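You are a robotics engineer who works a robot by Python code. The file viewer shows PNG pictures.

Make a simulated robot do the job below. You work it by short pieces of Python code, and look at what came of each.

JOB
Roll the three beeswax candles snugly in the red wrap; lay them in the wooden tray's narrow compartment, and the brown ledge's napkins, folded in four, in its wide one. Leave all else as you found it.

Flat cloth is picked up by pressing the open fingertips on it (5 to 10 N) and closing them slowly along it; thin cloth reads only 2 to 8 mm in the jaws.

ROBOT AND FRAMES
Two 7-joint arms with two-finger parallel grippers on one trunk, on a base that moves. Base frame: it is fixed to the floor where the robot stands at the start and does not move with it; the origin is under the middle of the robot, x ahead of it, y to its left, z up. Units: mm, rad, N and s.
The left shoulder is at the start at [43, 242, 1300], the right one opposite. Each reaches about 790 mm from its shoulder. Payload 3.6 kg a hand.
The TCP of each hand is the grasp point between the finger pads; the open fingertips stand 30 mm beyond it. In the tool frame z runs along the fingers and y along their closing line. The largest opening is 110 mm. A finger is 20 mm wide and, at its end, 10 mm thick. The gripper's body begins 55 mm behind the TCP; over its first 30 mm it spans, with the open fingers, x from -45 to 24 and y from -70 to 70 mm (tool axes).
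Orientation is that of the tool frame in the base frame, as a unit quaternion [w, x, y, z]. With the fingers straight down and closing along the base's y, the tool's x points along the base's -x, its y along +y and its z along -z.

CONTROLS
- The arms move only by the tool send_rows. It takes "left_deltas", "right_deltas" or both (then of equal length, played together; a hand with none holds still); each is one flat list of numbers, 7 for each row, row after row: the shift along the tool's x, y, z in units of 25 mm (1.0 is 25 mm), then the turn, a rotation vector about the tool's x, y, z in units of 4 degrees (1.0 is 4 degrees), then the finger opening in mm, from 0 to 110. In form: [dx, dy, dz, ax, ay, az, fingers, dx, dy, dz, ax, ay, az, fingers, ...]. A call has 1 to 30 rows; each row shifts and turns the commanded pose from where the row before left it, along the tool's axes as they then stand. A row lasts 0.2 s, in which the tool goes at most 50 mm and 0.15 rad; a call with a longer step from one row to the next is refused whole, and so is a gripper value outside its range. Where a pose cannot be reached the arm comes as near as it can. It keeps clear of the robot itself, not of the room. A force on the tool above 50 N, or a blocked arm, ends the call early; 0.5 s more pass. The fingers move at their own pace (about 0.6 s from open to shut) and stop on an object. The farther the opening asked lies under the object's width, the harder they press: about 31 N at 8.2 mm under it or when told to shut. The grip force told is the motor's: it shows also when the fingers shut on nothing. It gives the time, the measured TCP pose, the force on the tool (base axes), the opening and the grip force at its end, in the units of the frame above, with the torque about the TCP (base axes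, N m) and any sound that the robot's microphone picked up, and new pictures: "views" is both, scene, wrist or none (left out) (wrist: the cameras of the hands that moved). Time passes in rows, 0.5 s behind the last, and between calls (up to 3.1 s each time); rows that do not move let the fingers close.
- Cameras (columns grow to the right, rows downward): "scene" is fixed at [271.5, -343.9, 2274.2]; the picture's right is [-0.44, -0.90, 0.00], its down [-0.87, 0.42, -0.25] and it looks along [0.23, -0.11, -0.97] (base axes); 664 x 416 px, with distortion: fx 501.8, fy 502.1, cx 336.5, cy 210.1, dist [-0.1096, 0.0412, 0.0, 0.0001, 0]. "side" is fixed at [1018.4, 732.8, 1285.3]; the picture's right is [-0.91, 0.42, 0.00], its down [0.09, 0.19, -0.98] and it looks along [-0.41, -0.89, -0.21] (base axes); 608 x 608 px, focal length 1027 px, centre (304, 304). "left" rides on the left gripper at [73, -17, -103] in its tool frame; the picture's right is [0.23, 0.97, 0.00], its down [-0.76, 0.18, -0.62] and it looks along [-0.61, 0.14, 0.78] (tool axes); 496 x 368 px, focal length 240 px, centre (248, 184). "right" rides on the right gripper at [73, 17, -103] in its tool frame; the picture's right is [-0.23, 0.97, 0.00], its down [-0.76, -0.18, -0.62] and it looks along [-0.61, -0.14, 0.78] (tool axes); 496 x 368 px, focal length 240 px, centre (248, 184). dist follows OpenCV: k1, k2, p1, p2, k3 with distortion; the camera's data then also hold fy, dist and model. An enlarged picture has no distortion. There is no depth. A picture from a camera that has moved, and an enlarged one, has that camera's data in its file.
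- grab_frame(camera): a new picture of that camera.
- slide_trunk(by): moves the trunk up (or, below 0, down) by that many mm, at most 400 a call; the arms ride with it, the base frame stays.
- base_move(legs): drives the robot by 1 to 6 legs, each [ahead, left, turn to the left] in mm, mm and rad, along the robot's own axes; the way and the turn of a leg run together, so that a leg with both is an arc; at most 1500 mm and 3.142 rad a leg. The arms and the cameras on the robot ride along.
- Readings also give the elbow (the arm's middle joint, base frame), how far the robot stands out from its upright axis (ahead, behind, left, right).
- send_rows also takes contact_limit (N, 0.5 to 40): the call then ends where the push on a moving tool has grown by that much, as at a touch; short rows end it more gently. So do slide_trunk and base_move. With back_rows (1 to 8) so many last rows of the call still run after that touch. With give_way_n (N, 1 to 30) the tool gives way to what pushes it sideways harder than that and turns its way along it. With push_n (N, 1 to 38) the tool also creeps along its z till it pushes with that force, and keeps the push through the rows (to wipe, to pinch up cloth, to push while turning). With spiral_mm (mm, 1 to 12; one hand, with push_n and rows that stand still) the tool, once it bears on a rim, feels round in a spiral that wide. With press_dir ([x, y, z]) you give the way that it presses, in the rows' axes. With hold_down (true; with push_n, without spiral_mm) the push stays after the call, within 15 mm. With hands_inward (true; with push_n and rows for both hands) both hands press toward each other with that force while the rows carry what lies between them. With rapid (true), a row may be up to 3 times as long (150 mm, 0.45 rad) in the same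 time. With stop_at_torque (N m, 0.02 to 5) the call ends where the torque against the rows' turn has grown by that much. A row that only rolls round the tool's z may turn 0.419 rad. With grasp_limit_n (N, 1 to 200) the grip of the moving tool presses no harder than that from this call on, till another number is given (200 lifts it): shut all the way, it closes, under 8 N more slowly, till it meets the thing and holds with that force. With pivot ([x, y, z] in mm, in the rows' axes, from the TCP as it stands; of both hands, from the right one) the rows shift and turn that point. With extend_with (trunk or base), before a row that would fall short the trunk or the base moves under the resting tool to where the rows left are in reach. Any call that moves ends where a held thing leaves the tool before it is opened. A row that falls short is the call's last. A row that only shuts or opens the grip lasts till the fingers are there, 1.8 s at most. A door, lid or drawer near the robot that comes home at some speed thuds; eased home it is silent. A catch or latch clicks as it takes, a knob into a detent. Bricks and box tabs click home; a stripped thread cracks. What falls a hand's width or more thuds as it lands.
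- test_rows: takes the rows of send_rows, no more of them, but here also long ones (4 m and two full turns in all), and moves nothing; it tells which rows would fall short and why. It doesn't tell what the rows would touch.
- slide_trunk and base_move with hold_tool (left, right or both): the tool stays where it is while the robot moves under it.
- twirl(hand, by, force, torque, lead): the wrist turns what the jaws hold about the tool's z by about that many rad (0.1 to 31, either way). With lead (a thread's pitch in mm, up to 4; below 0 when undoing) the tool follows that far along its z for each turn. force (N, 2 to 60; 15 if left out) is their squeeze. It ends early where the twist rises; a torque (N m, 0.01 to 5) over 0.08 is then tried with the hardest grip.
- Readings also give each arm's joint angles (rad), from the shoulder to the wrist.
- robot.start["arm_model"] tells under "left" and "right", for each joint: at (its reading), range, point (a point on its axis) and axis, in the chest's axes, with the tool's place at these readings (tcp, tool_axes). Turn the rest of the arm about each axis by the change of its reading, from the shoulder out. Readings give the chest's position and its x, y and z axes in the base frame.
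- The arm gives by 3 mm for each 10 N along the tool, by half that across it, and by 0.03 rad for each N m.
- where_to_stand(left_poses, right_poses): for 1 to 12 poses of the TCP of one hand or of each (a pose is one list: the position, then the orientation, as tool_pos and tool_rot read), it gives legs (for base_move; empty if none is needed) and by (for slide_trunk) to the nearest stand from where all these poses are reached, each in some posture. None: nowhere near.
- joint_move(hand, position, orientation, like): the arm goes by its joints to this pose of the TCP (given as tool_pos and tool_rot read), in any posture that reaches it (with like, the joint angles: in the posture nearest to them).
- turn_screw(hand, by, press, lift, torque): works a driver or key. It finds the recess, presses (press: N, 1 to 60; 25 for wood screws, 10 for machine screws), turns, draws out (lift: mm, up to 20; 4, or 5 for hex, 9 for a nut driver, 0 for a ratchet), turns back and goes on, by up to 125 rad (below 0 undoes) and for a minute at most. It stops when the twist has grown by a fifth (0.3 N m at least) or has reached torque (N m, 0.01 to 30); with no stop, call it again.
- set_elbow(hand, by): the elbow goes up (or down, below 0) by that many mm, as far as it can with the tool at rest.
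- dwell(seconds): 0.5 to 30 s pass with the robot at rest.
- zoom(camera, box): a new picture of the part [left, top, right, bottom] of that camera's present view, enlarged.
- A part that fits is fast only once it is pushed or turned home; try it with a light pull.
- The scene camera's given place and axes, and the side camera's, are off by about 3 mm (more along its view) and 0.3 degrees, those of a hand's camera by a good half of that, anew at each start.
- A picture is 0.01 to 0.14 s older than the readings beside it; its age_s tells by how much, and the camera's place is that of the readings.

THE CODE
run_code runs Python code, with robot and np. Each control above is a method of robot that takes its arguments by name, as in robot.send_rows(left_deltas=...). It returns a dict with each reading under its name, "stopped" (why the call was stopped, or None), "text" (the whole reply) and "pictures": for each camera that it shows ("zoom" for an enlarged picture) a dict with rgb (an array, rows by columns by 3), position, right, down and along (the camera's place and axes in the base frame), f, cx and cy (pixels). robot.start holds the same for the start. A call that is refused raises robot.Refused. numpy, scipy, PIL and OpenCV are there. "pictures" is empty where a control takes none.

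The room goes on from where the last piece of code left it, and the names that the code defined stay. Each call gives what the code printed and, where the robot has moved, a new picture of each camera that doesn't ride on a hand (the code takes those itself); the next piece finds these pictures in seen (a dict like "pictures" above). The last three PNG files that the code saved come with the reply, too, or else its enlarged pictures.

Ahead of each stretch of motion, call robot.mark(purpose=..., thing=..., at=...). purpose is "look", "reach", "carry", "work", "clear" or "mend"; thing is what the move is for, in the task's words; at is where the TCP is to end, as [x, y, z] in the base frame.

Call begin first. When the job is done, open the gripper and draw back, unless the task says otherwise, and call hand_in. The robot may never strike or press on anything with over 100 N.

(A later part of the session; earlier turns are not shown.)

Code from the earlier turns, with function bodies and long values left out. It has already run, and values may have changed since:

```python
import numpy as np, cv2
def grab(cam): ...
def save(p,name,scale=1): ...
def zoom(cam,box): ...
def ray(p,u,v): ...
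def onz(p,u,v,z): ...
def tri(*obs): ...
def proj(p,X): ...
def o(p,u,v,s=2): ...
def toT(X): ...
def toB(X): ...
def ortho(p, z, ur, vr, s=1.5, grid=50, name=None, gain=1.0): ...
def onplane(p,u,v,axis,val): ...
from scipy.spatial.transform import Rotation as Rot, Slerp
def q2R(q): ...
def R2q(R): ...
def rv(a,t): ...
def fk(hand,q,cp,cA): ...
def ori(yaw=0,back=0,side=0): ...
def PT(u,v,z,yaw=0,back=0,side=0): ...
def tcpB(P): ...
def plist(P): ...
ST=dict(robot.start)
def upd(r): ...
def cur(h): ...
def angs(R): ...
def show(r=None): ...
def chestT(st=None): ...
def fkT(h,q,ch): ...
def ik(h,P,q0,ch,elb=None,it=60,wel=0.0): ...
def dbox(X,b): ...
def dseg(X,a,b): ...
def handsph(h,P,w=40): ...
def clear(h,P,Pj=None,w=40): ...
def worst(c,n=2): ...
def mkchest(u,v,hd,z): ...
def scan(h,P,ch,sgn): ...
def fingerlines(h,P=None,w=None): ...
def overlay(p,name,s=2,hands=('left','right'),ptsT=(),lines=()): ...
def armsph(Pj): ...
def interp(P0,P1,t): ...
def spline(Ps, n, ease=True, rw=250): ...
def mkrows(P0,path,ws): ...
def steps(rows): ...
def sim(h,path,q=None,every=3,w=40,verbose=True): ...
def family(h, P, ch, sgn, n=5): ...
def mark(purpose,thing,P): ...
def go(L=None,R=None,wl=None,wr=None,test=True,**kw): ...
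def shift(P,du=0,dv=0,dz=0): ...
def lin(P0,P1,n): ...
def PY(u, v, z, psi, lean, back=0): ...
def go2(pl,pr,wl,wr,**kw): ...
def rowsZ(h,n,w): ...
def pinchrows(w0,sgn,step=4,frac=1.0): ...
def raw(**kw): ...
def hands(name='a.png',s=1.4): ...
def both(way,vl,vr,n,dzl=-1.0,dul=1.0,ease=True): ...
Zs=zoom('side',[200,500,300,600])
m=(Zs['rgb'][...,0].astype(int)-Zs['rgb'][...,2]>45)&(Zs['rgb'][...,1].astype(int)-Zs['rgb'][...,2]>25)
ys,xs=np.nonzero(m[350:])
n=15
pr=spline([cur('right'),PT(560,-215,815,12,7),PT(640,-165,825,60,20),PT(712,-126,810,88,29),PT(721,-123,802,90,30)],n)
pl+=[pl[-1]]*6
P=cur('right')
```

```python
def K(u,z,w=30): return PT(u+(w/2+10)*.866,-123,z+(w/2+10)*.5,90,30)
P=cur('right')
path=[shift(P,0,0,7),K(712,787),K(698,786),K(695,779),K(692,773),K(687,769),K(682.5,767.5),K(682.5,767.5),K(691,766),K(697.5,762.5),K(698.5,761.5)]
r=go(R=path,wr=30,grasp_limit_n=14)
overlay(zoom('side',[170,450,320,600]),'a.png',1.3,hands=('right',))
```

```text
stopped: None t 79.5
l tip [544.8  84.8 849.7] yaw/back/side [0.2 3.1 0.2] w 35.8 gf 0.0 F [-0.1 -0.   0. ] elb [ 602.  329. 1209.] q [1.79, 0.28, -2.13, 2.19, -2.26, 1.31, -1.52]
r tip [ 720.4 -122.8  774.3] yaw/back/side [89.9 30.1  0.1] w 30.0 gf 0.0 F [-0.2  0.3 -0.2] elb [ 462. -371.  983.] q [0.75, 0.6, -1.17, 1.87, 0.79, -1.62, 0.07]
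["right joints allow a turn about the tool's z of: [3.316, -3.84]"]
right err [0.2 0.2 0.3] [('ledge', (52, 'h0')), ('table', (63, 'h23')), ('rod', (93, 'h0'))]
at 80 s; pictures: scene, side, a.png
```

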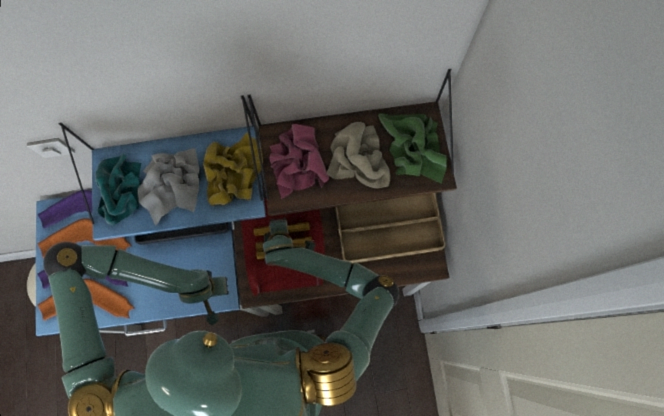

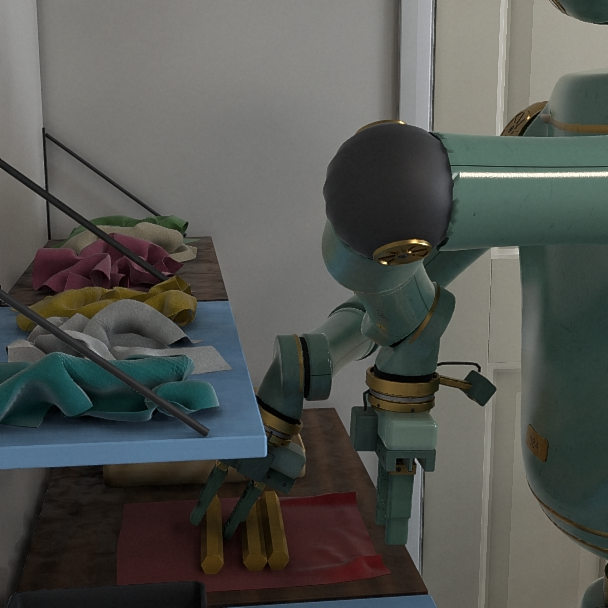

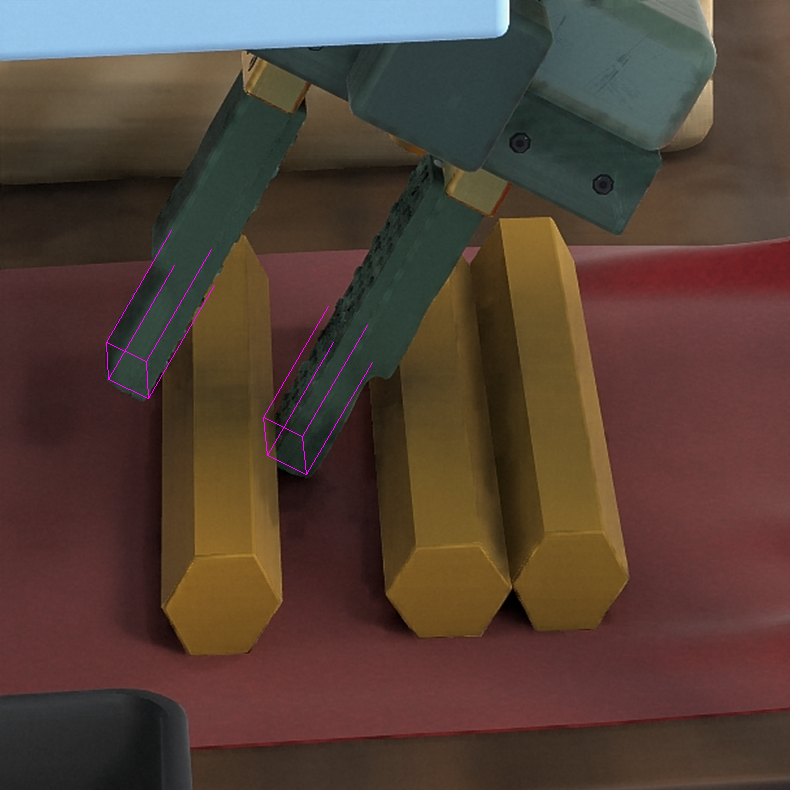

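```python
P=cur('right')
r=go(R=[shift(P,0.5,0,-1),shift(P,1,0,-2.5),shift(P,1,0,-3),shift(P,1,0,-3)],wr=[26,0,0,0])
P=cur('right')
Bq=PT(661,-123.5,795,89.5,9)
path=spline([P,PT(716,-123,789,90,29),PT(695,-123,804,90,22),PT(668,-123,805,89.6,13),Bq],10)
sim('right',path,verbose=False)
if ST['right_grip_width']>20:
    r=go(R=path,wr=0)
overlay(zoom('side',[200,460,330,590]),'a.png',1.3,hands=())
```

```text
stopped: None t 80.5
l tip [544.8  84.9 849.7] yaw/back/side [0.2 3.1 0.2] w 35.8 gf 0.2 F [-0.1  0.1  0. ] elb [ 602.  329. 1209.] q [1.79, 0.28, -2.13, 2.19, -2.26, 1.31, -1.52]
r tip [ 721.8 -123.3  772.2] yaw/back/side [89.9 30.2  0.2] w 20.5 gf 11.8 F [-0.2  0.2  1.9] elb [ 461. -370.  982.] q [0.75, 0.6, -1.17, 1.86, 0.79, -1.61, 0.06]
["right joints allow a turn about the tool's z of: [3.142, -3.84]"]
right err [ 0.4 -0.4  0.8] [('ledge', (52, 'h0')), ('table', (61, 'h23')), ('rod', (93, 'h0'))]
right min [('ledge', (14, 'h0', 9)), ('rod', (57, 'h0', 9)), ('table', (68, 'h23', 0)), ('tray', (116, 'h3', 0))]
stopped: None t 82.9
l tip [544.7  84.8 849.7] yaw/back/side [0.2 3.1 0.2] w 35.8 gf 0.1 F [-0.1 -0.   0.2] elb [ 602.  329. 1209.] q [1.79, 0.28, -2.13, 2.19, -2.26, 1.31, -1.52]
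r tip [ 661.1 -123.2  795.2] yaw/back/side [89.8  9.  -0.4] w 20.5 gf 11.8 F [-0.  -0.2  0.8] elb [ 478. -373.  999.] q [0.83, 0.61, -1.12, 1.93, 1.39, -1.96, 0.18]
["right joints allow a turn about the tool's z of: [3.316, -3.142]"]
right err [0.1 0.3 0.2] [('ledge', (14, 'h0')), ('rod', (57, 'h0')), ('table', (109, 'h28'))]
at 83 s; pictures: scene, side, a.png
```

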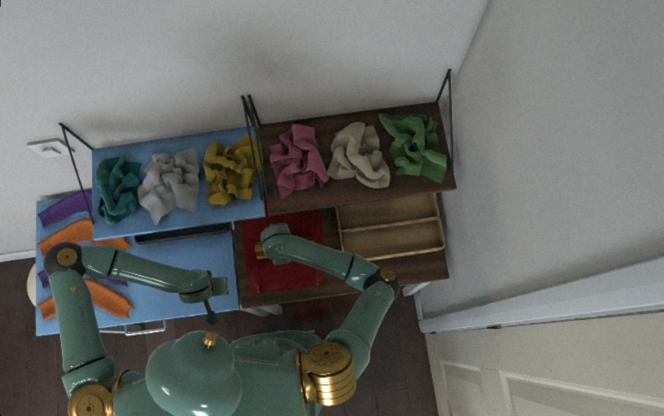

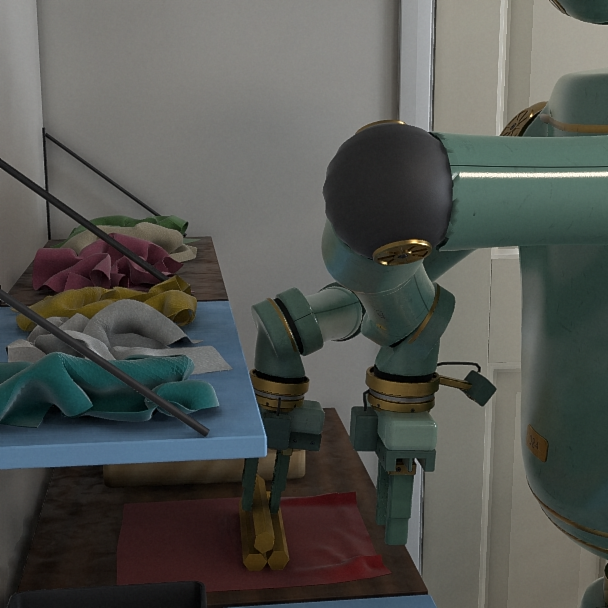

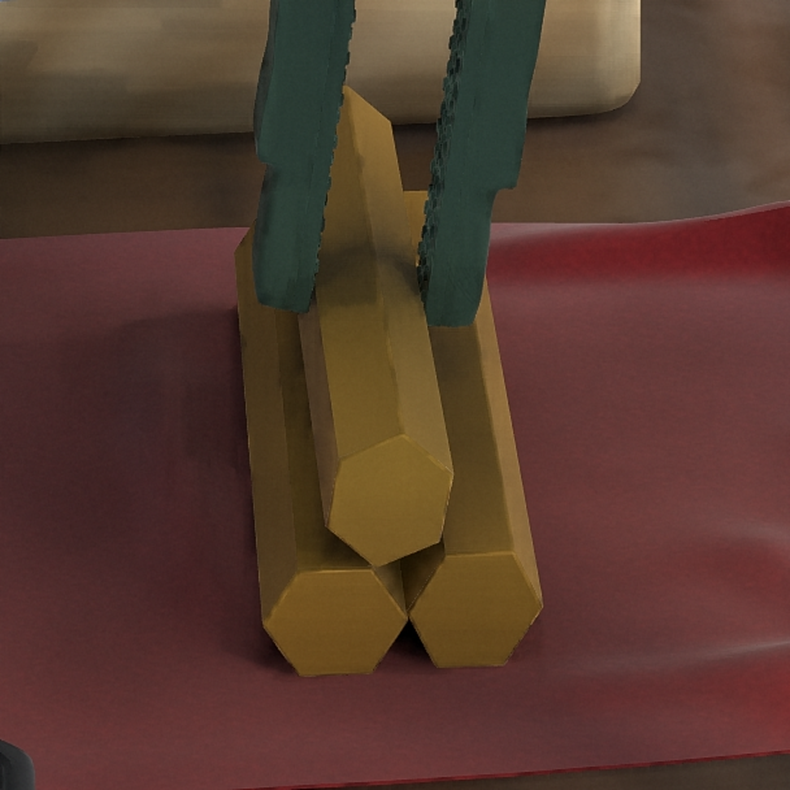

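```python
P=cur('right')
G=PT(657.3,-123.5,792.8,90,7)
r=go(R=[PT(658.5,-123.3,795.2,90,8),G],wr=0)
overlay(zoom('side',[200,460,330,590]),'a.png',1.0,hands=())
P=cur('right')
r=go(R=[P,P],wr=[28,33])
overlay(zoom('side',[200,460,330,590]),'b.png',1.0,hands=())
```

```text
stopped: None t 83.5
l tip [544.5  84.8 849.8] yaw/back/side [0.2 3.1 0.2] w 35.8 gf 0.1 F [-0.1 -0.   0.1] elb [ 602.  329. 1209.] q [1.79, 0.28, -2.13, 2.19, -2.26, 1.31, -1.52]
r tip [ 656.5 -123.1  794.3] yaw/back/side [89.8  7.1  0.2] w 20.5 gf 12.2 F [-1.  -0.2  5.4] elb [ 482. -370. 1000.] q [0.84, 0.6, -1.13, 1.91, 1.43, -1.99, 0.19]
["right joints allow a turn about the tool's z of: [2.793, -3.142]"]
right err [-0.8  0.4  1.5] [('ledge', (11, 'h0')), ('rod', (54, 'h0')), ('table', (109, 'h28'))]
stopped: None t 85.1
l tip [544.9  84.8 849.6] yaw/back/side [0.3 2.9 0.2] w 35.8 gf 0.1 F [-0.1 -0.   0.1] elb [ 602.  329. 1209.] q [1.79, 0.28, -2.13, 2.19, -2.26, 1.31, -1.52]
r tip [ 657.  -123.1  794.1] yaw/back/side [89.7  6.9  0.3] w 33.5 gf 0.1 F [0.1 0.3 0.2] elb [ 483. -371. 1000.] q [0.84, 0.6, -1.13, 1.91, 1.44, -1.99, 0.19]
["right joints allow a turn about the tool's z of: [2.793, -3.142]"]
right err [ 0.5 -0.1 -0.2] [('ledge', (10, 'h0')), ('rod', (53, 'h0')), ('table', (109, 'h28'))]
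at 85 s; pictures: scene, side, a.png, b.png
```

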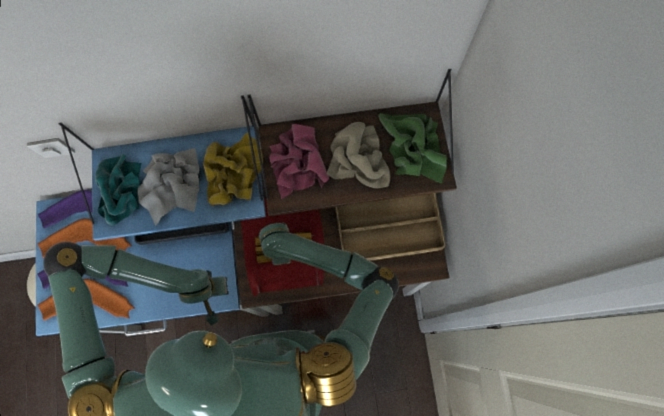

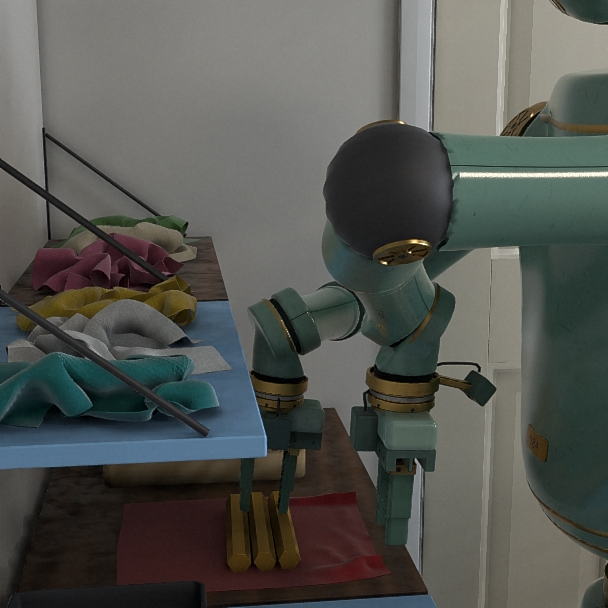

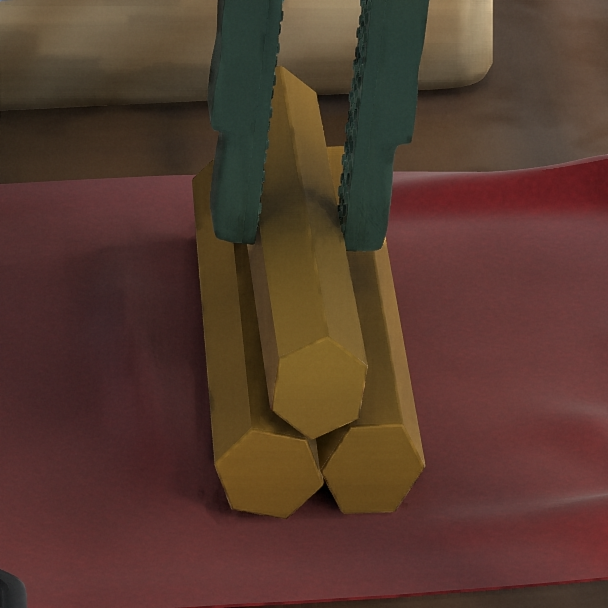

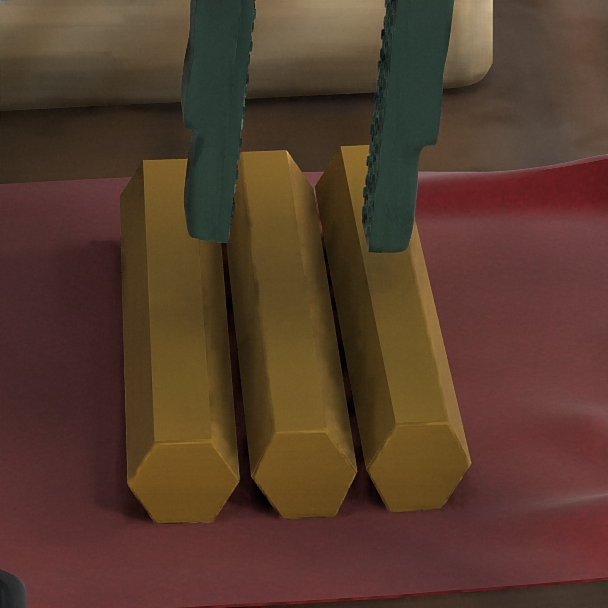

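```python
def candle_edges(Z,name=None):
    im=Z['rgb'].astype(int);m=(im[...,0]-im[...,2]>35)&(im[...,1]-im[...,2]>20)
    return m
Zs=zoom('side',[210,480,320,590]);overlay(Zs,'a.png',1.5,hands=('right',),lines=[([u,-36,768],[u,-206,768]) for u in (620,640,660,680,700)]+[([u,-36,758],[u,-36,780]) for u in (620,640,660,680,700)])
```

```text
at 85 s; pictures: a.png
```

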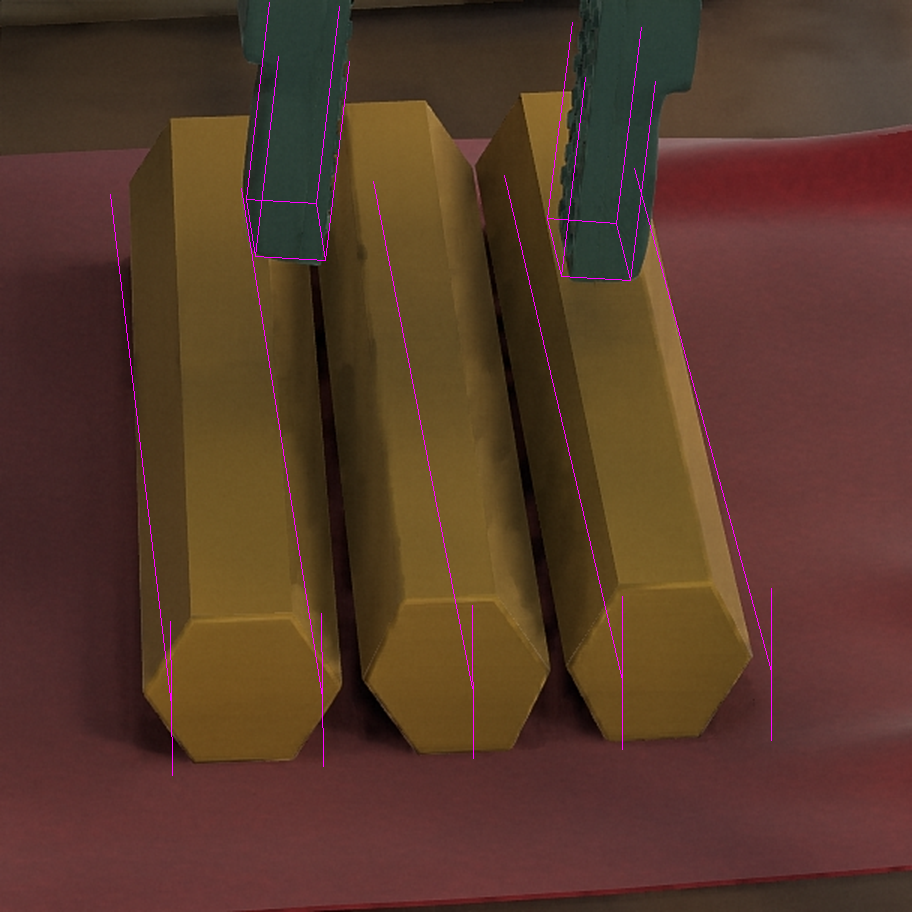

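```python
mark('mend','beeswax candle',PT(701,-123,772,90,30))
P=cur('right')
path=spline([P,PT(680,-123,802,90,19),K(683,785)],4,ease=False)+[K(684,779.3),K(686,779.2),K(692,779.2),K(699,779.2),K(705,779.2),K(705,787),K(692,787),K(678,786),K(675,779),K(672,773),K(668,769),K(664,767.5),K(664,767.5),K(671,766),K(677.5,762.5),K(678.5,761.5)]
sim('right',path,verbose=False)
r=go(R=path[:10],wr=30)
overlay(zoom('side',[190,470,320,600]),'a.png',1.0,hands=(),lines=[([u,-36,758],[u,-36,780]) for u in (620,640,660,680,700,720)])
```

```text
right min [('ledge', (21, 'h0', 0)), ('table', (63, 'h23', 19)), ('rod', (63, 'h0', 0)), ('tray', (112, 'h3', 18))]
stopped: None t 87.5
l tip [544.7  84.9 849.8] yaw/back/side [0.3 3.1 0.2] w 35.8 gf 0.0 F [-0.   0.1  0. ] elb [ 602.  329. 1209.] q [1.79, 0.28, -2.13, 2.19, -2.26, 1.31, -1.52]
r tip [ 726.7 -123.1  797.3] yaw/back/side [90.3 30.1 -0.2] w 30.5 gf 0.1 F [-0.3  0.3  0.3] elb [ 469. -373.  990.] q [0.78, 0.61, -1.14, 1.91, 0.87, -1.68, 0.07]
["right joints allow a turn about the tool's z of: [3.316, -3.84]"]
right err [ 0.1 -0.1 -2.2] [('ledge', (33, 'h0')), ('rod', (76, 'h0')), ('table', (86, 'h25'))]
at 87 s; pictures: scene, side, a.png
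```

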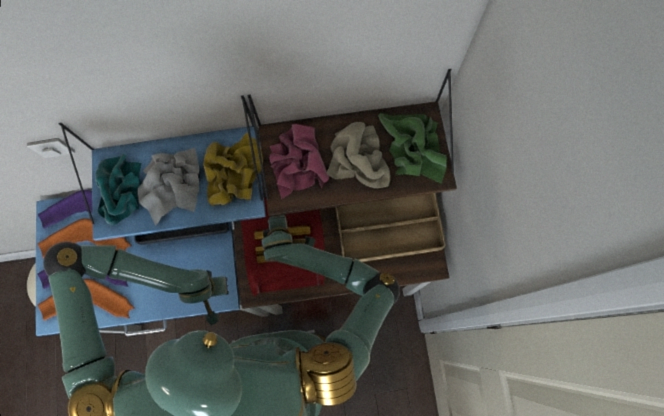

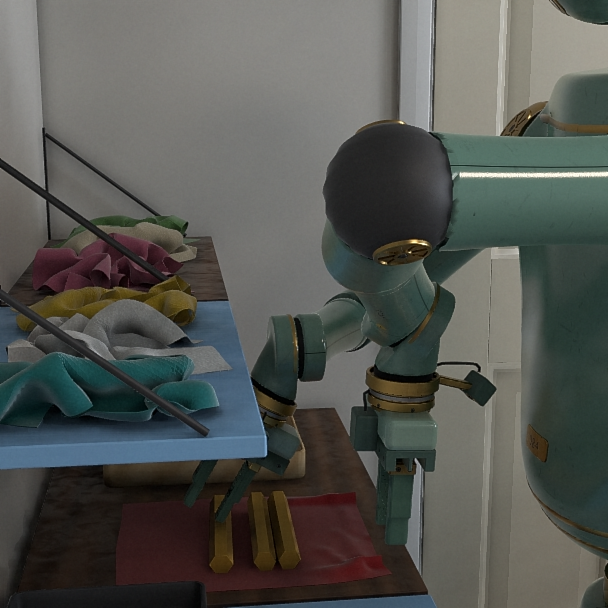

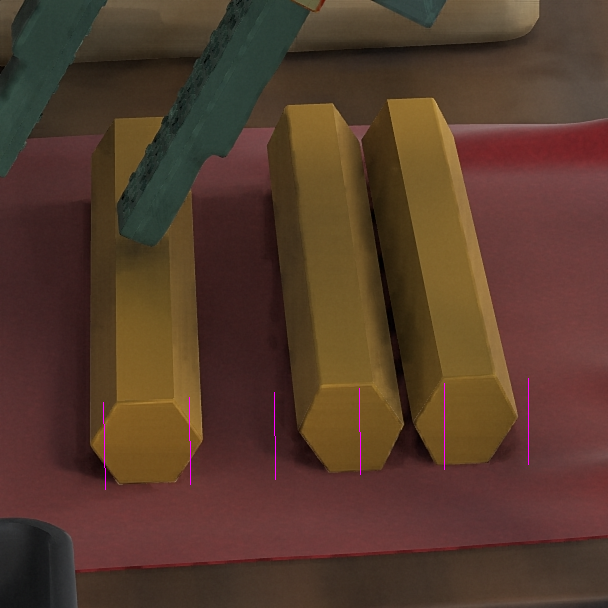

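```python
path=[K(694,787),K(681,785),K(676,778),K(672,772),K(668,769),K(664,767.5),K(664,767.5),K(673,766),K(682,763),K(685,761.5)]
r=go(R=path,wr=30)
overlay(zoom('side',[190,470,320,600]),'a.png',1.0,hands=(),lines=[([u,-36,758],[u,-36,780]) for u in (620,640,660,680,700,720)])
P=cur('right')
r=go(R=[shift(P,0.3,0,-1),shift(P,.6,0,-2.5),shift(P,.6,0,-3),shift(P,.6,0,-3)],wr=[26,0,0,0])
P=cur('right')
Bq=PT(644.5,-123.5,799,89.5,5)
path=spline([P,PT(702,-123,790,90,29),PT(680,-123,806,90,20),PT(652,-123,807,89.6,9),Bq],10)
sim('right',path,verbose=False)
if ST['right_grip_width']>20:
    r=go(R=path,wr=0)
overlay(zoom('side',[220,470,330,580]),'b.png',1.5,hands=())
save(grab('right'),'c.png',2)
```

```text
stopped: None t 89.9
l tip [544.9  84.9 849.7] yaw/back/side [0.3 3.1 0.2] w 35.8 gf 0.1 F [ 0.   0.  -0.1] elb [ 602.  329. 1209.] q [1.79, 0.28, -2.13, 2.19, -2.26, 1.31, -1.52]
r tip [ 706.7 -122.5  774.2] yaw/back/side [89.9 30.1 -0.1] w 30.5 gf 0.0 F [-0.6  0.5  0. ] elb [ 455. -374.  980.] q [0.72, 0.62, -1.17, 1.92, 0.78, -1.64, 0.1]
["right joints allow a turn about the tool's z of: [3.142, -3.84]"]
right err [0.  0.5 0.2] [('ledge', (63, 'h0')), ('table', (63, 'h25')), ('rod', (104, 'h0'))]
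stopped: None t 90.7
l tip [544.7  84.9 849.7] yaw/back/side [0.3 3.1 0.2] w 35.8 gf 0.0 F [ 0.  -0.1  0. ] elb [ 602.  329. 1209.] q [1.79, 0.28, -2.13, 2.19, -2.26, 1.31, -1.52]
r tip [ 707.2 -122.6  772.7] yaw/back/side [89.9 30.3  0.1] w 22.0 gf 11.4 F [-0.3  0.   3.5] elb [ 454. -374.  980.] q [0.72, 0.61, -1.17, 1.92, 0.77, -1.63, 0.1]
["right joints allow a turn about the tool's z of: [3.142, -3.84]"]
right err [-0.1 -0.1  1.5] [('table', (61, 'h23')), ('ledge', (64, 'h0')), ('rod', (105, 'h0'))]
right min [('ledge', (14, 'h0', 9)), ('rod', (56, 'h0', 9)), ('table', (70, 'h23', 0)), ('tray', (117, 'h3', 0))]
stopped: None t 93.3
l tip [544.9  84.8 849.6] yaw/back/side [0.3 2.9 0.2] w 35.8 gf 0.1 F [ 0.  -0.1 -0.1] elb [ 602.  329. 1209.] q [1.79, 0.28, -2.13, 2.19, -2.26, 1.31, -1.52]
r tip [ 644.2 -123.7  797.9] yaw/back/side [89.7  4.6 -0. ] w 22.0 gf 11.2 F [0.  0.6 0.4] elb [ 480. -373. 1001.] q [0.84, 0.61, -1.12, 1.94, 1.5, -2.04, 0.23]
["right joints allow a turn about the tool's z of: [2.793, -3.142]"]
right err [-0.3 -0.2 -1.1] [('ledge', (13, 'h0')), ('rod', (55, 'h0')), ('table', (114, 'h28'))]
at 93 s; pictures: scene, side, a.png, b.png, c.png
```

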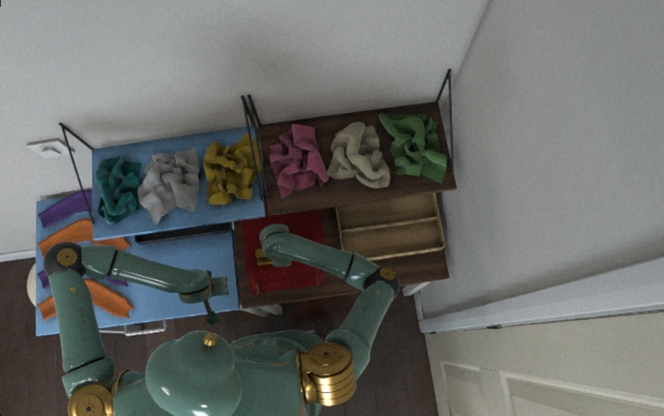

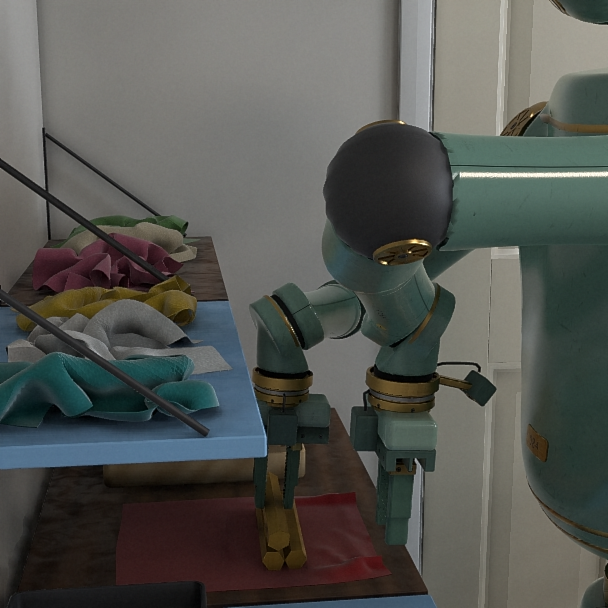

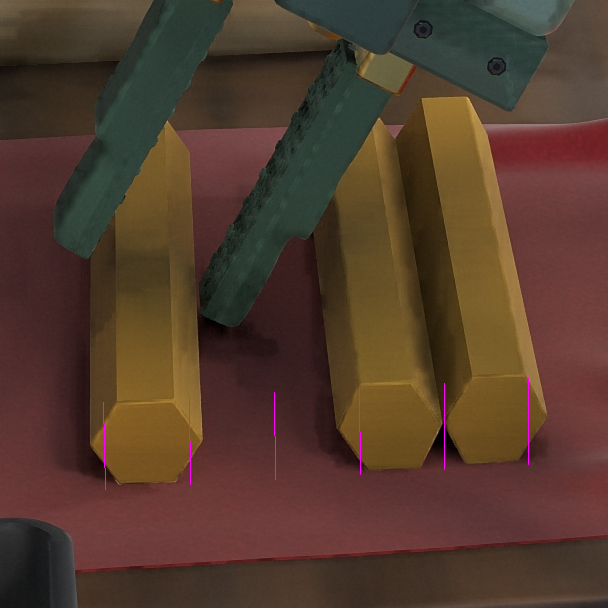

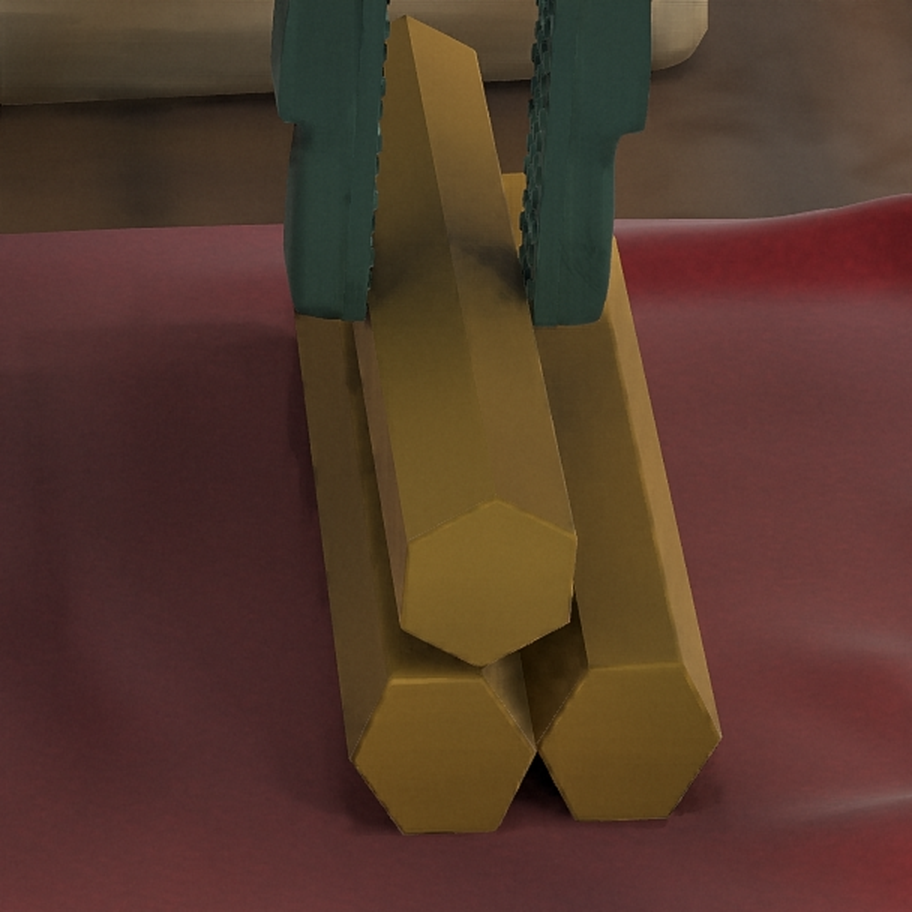

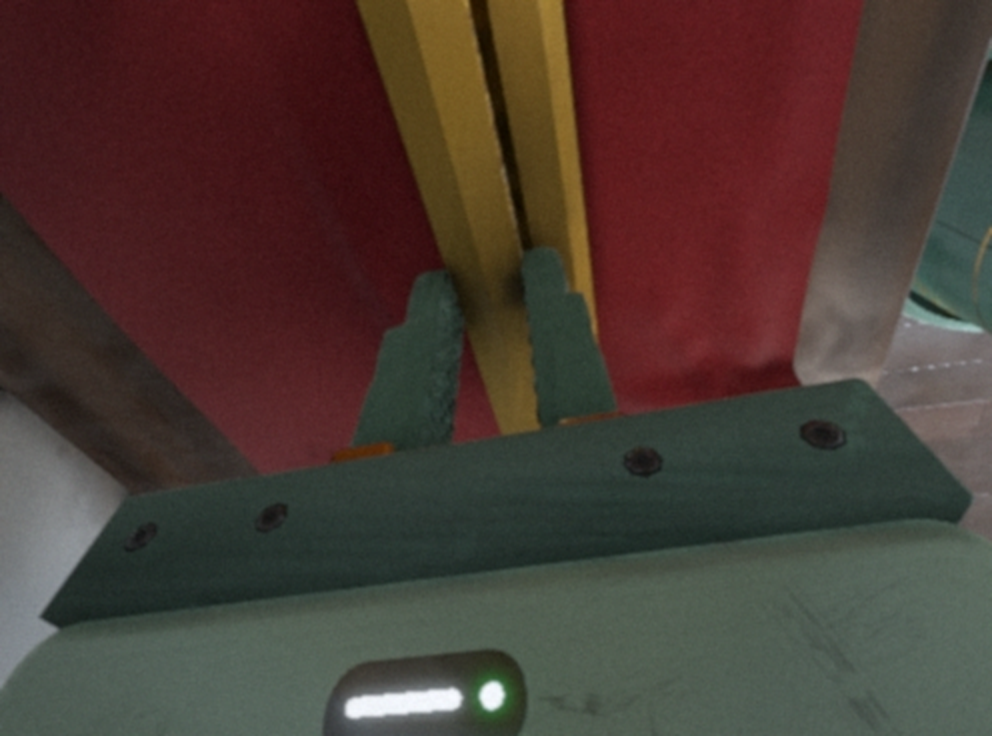

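```python
r=go(R=[PT(640.3,-123.7,798,91.7,3.5),PT(640,-123.7,796,91.8,3)],wr=0)
overlay(zoom('side',[220,470,330,580]),'b.png',1.5,hands=())
save(grab('right'),'c.png',2)
```

```text
stopped: None t 93.9
l tip [544.9  84.8 849.6] yaw/back/side [0.3 2.9 0.2] w 35.8 gf 0.2 F [ 0.1 -0.1 -0.1] elb [ 602.  329. 1209.] q [1.79, 0.28, -2.13, 2.19, -2.26, 1.31, -1.52]
r tip [ 640.3 -124.   796. ] yaw/back/side [91.9  3.1  0.1] w 22.0 gf 11.9 F [ 0.   0.3 -0.4] elb [ 481. -373. 1002.] q [0.84, 0.61, -1.13, 1.93, 1.53, -2.05, 0.2]
["right joints allow a turn about the tool's z of: [2.793, -3.142]"]
right err [ 0.3 -0.3  0. ] [('ledge', (11, 'h0')), ('rod', (54, 'h0')), ('table', (113, 'h28'))]
at 94 s; pictures: scene, side, b.png, c.png
```

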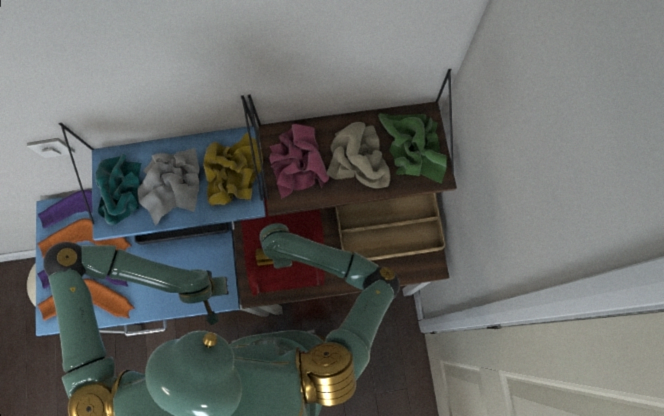

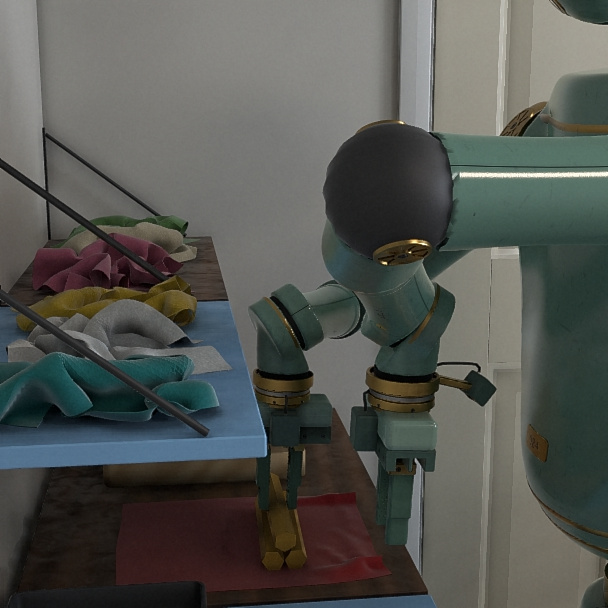

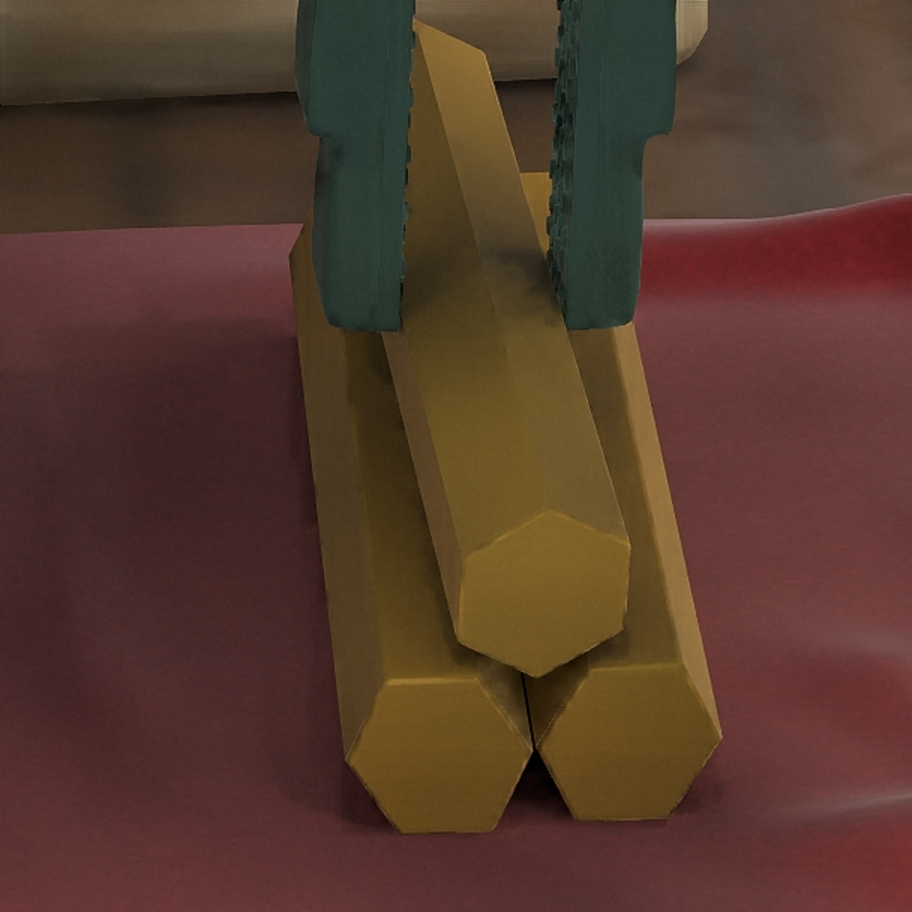

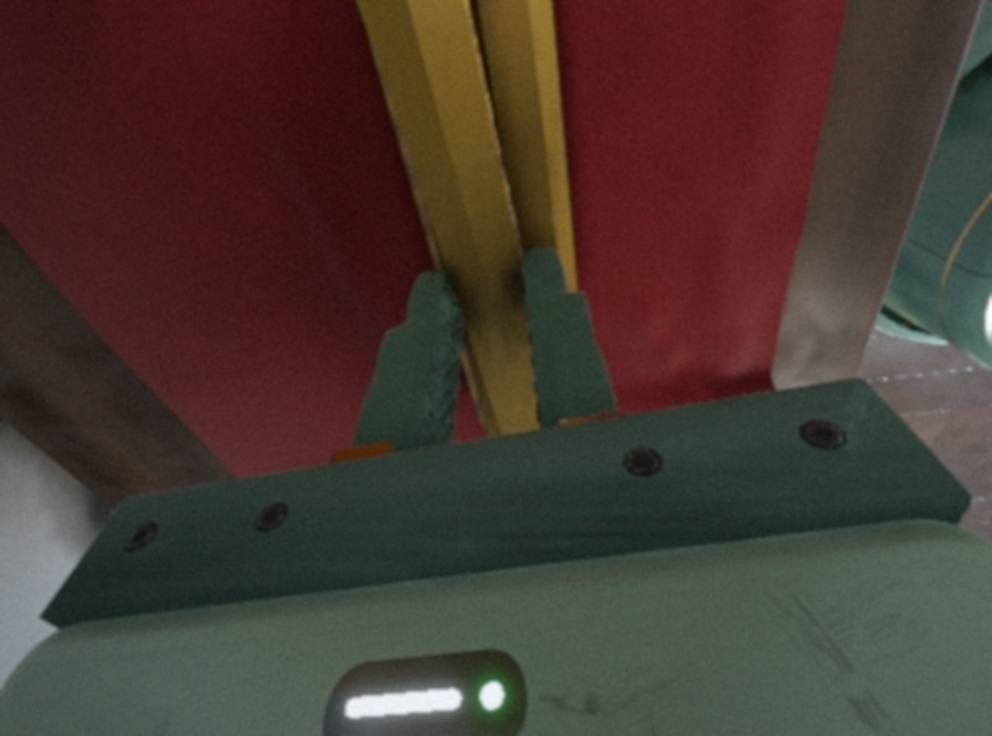

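```python
P=cur('right')
r=go(R=[shift(P,0.3,0,-1.9)],wr=0)
overlay(zoom('side',[220,470,330,580]),'a.png',1.0,hands=())
if abs(toT(ST['right_force'])[2])<1.5:
    P=cur('right')
    r=go(R=[P,P],wr=[26,32])
overlay(zoom('side',[220,470,330,580]),'b.png',1.0,hands=())
```

```text
stopped: None t 94.7
l tip [544.9  84.8 849.6] yaw/back/side [0.3 2.9 0.2] w 35.8 gf 0.0 F [ 0.1 -0.1  0. ] elb [ 602.  329. 1209.] q [1.79, 0.28, -2.13, 2.19, -2.26, 1.31, -1.52]
r tip [ 640.8 -124.1  794.2] yaw/back/side [91.8  3.1  0.1] w 22.0 gf 11.5 F [ 0.1  0.3 -0.5] elb [ 481. -372. 1001.] q [0.84, 0.61, -1.12, 1.92, 1.52, -2.04, 0.19]
["right joints allow a turn about the tool's z of: [2.793, -3.142]"]
right err [ 0.2 -0.1  0.1] [('ledge', (12, 'h0')), ('rod', (54, 'h0')), ('table', (112, 'h28'))]
stopped: None t 95.6
l tip [544.8  84.8 849.6] yaw/back/side [0.3 2.9 0.2] w 35.8 gf 0.0 F [ 0.1 -0.1 -0.1] elb [ 602.  329. 1209.] q [1.79, 0.28, -2.13, 2.19, -2.26, 1.31, -1.52]
r tip [ 640.6 -124.   793.2] yaw/back/side [91.8  3.1  0.1] w 32.0 gf 0.1 F [0.2 0.4 0.1] elb [ 481. -372. 1000.] q [0.84, 0.61, -1.12, 1.92, 1.52, -2.04, 0.19]
["right joints allow a turn about the tool's z of: [2.793, -3.142]"]
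right err [-0.2  0.2 -1. ] [('ledge', (12, 'h0')), ('rod', (55, 'h0')), ('table', (111, 'h28'))]
at 96 s; pictures: scene, side, a.png, b.png
```

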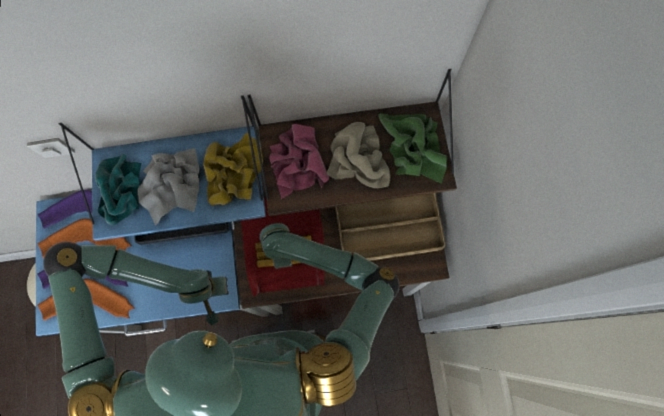

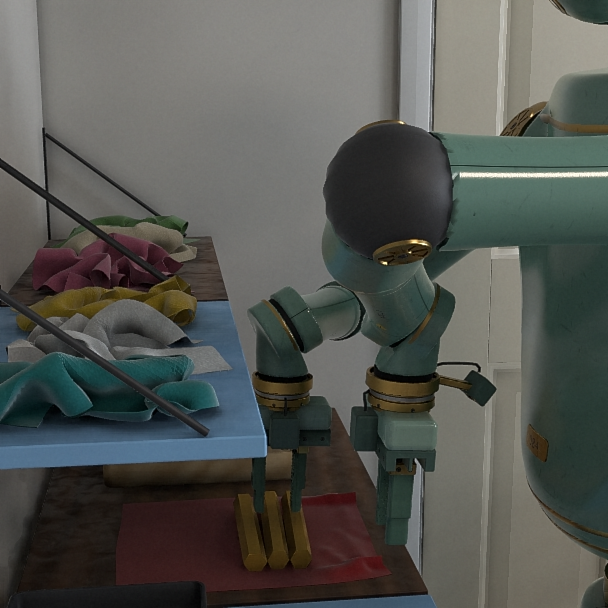

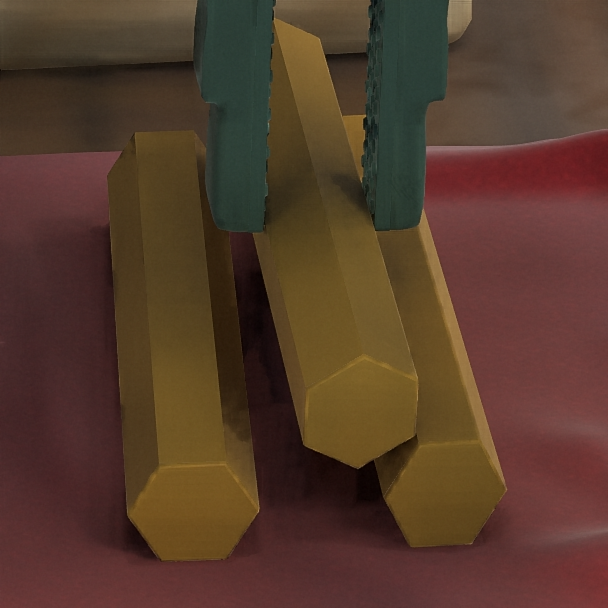

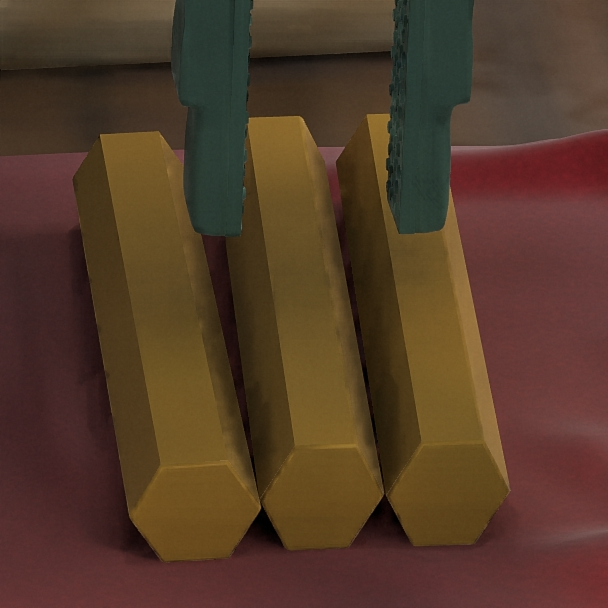

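```python
def ulines(us,v0=-36,v1=-206): return [([u,v0,768],[u,v1,768]) for u in us]+[([u,v0,758],[u,v0,780]) for u in us]
overlay(zoom('side',[220,480,330,590]),'a.png',1.3,hands=(),lines=ulines((620,640,660,680)))
mark('mend','beeswax candle',PT(699,-123,772,90,30))
P=cur('right')
pr=spline([P,PT(668,-123,803,90,19),K(674,785)],4,ease=False)+[K(675,779.3),K(677,779.2),K(684,779.2),K(691,779.2),K(698,779.2),K(698,787)]
pl=spline([cur('left'),PT(575,45,850,-35,3,14),PT(625,-15,825,-80,0,32),PT(637,-40,805,-90,0,35)],10)
sim('left',pl,every=3);sim('right',pr,verbose=False)
r=go2(pl,pr,list(np.linspace(40,62,10)),30)
overlay(zoom('side',[190,470,320,600]),'b.png',1.3,hands=('left',),lines=ulines((620,640,660,680,700)))
save(grab('left'),'c.png',2)
```

```text
0 [549.  79. 850.] e0 elb [ 601.  332. 1210.] [1.79, 0.29, -2.14, 2.19, -2.27, 1.26, -1.6] [('ledge', (104, 'h0')), ('rod', (149, 'a10'))]
3 [574.  47. 850.] e0 elb [ 599.  342. 1214.] [1.81, 0.32, -2.17, 2.13, -2.21, 0.98, -2.05] [('ledge', (78, 'h0')), ('rod', (146, 'a11'))]
6 [610.   6. 837.] e0 elb [ 600.  339. 1205.] [1.78, 0.3, -2.24, 1.96, -2.11, 0.57, -2.6] [('ledge', (37, 'h0')), ('bin', (121, 'h25'))]
9 [637. -40. 805.] e0 elb [ 607.  251. 1222.] [1.86, -0.0, -2.54, 1.69, -1.73, -0.01, -2.89] [('ledge', (16, 'a16')), ('bin', (74, 'h25'))]
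left min [('ledge', (15, 'h0', 8)), ('bin', (74, 'h25', 9)), ('table', (99, 'h3', 9)), ('rod', (122, 'a12', 7))]
right min [('ledge', (26, 'h0', 0)), ('rod', (69, 'h0', 0)), ('table', (80, 'h23', 5)), ('tray', (124, 'h3', 4))]
Traceback (most recent call last):
  File "code48", line 9, in <module>
    r=go2(pl,pr,list(np.linspace(40,62,10)),30)
  File "code31", line 3, in go2
    return go(L=pl,R=pr,wl=wl,wr=wr,**kw)
  File "code14", line 15, in go
    r=robot.send_rows(**a,**kw);show(r)
Refused: row 3 steps farther than a row can; nothing moved
at 96 s; pictures: scene, side, a.png
```

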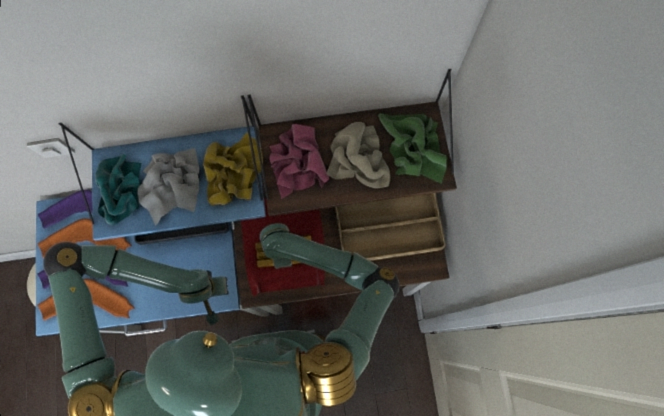

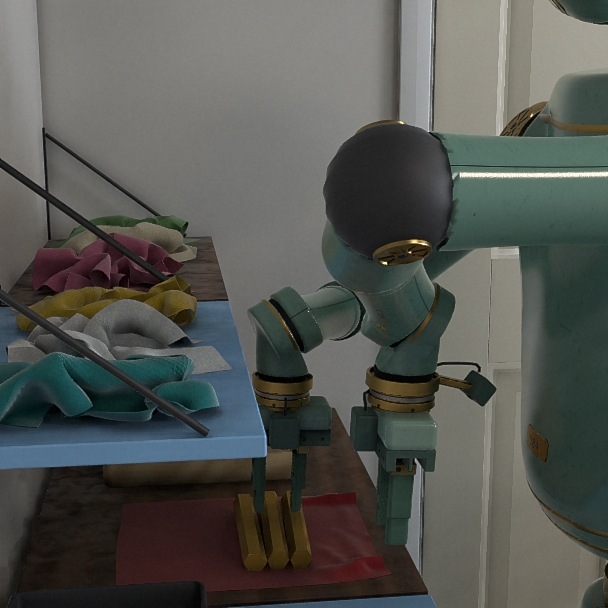

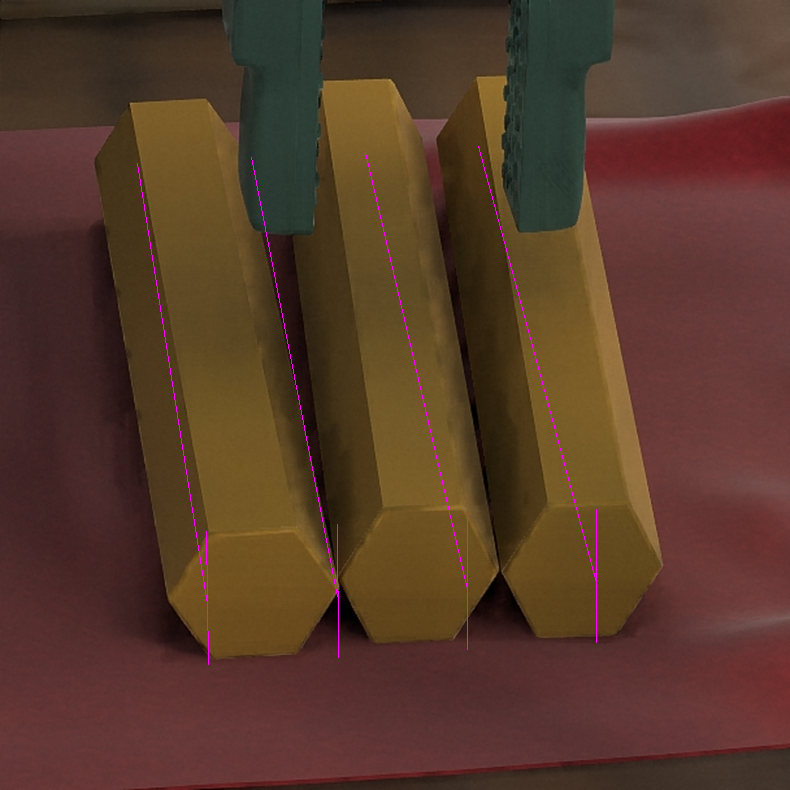

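```python
def dense(P0,path,ws,mm=45,rad=0.14):
    out=[];wo=[];last=P0
    if np.isscalar(ws):ws=[ws]*len(path)
    for P,w in zip(path,ws):
        d=np.linalg.norm((P[0]-30*P[1][:,2])-(last[0]-30*last[1][:,2]));a=np.linalg.norm(Rot.from_matrix(last[1].T@P[1]).as_rotvec())
        n=max(1,int(np.ceil(max(d/mm,a/rad))));out+=lin(last,P,n);wo+=[w]*n;last=P
    return out,wo
mark('mend','beeswax candle',PT(632,-123,764,90,0))
P=cur('right')
pr=spline([P,PT(665,-123,803,90,19),K(671,785)],5,ease=False)+[K(671.5,779.3),K(673,779.2),K(680,779.2),K(687,779.2),K(693,779.2),K(693,789)]
ws=[30]*len(pr)
p2=spline([pr[-1],PT(675,-123,802,90.3,18),PT(640,-123,797,90.5,7),PT(632,-123,789,90.5,3)],6)
pr+=p2;ws+=[34,42,50,58,62,62]
pr,ws=dense(P,pr,ws)
sim('right',pr,verbose=False)
r=go(R=pr,wr=ws)
overlay(zoom('side',[190,470,330,600]),'b.png',1.3,hands=('right',),lines=ulines((620,640,660,680,700)))
```

```text
right min [('ledge', (21, 'h0', 16)), ('rod', (64, 'h0', 16)), ('table', (80, 'h23', 6)), ('tray', (124, 'h3', 5))]
stopped: None t 99.5
l tip [544.8  84.8 849.7] yaw/back/side [0.3 3.1 0.2] w 35.8 gf 0.1 F [0.1 0.  0. ] elb [ 602.  329. 1209.] q [1.79, 0.28, -2.13, 2.19, -2.26, 1.31, -1.52]
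r tip [ 632.3 -122.5  789.8] yaw/back/side [90.3  3.  -0.4] w 62.0 gf 0.1 F [0.1 0.4 0.2] elb [ 477. -375.  998.] q [0.82, 0.62, -1.13, 1.94, 1.5, -2.02, 0.22]
["right joints allow a turn about the tool's z of: [2.793, -3.142]"]
right err [0.3 0.5 0.8] [('ledge', (20, 'h0')), ('rod', (63, 'h0')), ('table', (107, 'h28'))]
at 99 s; pictures: scene, side, b.png
```

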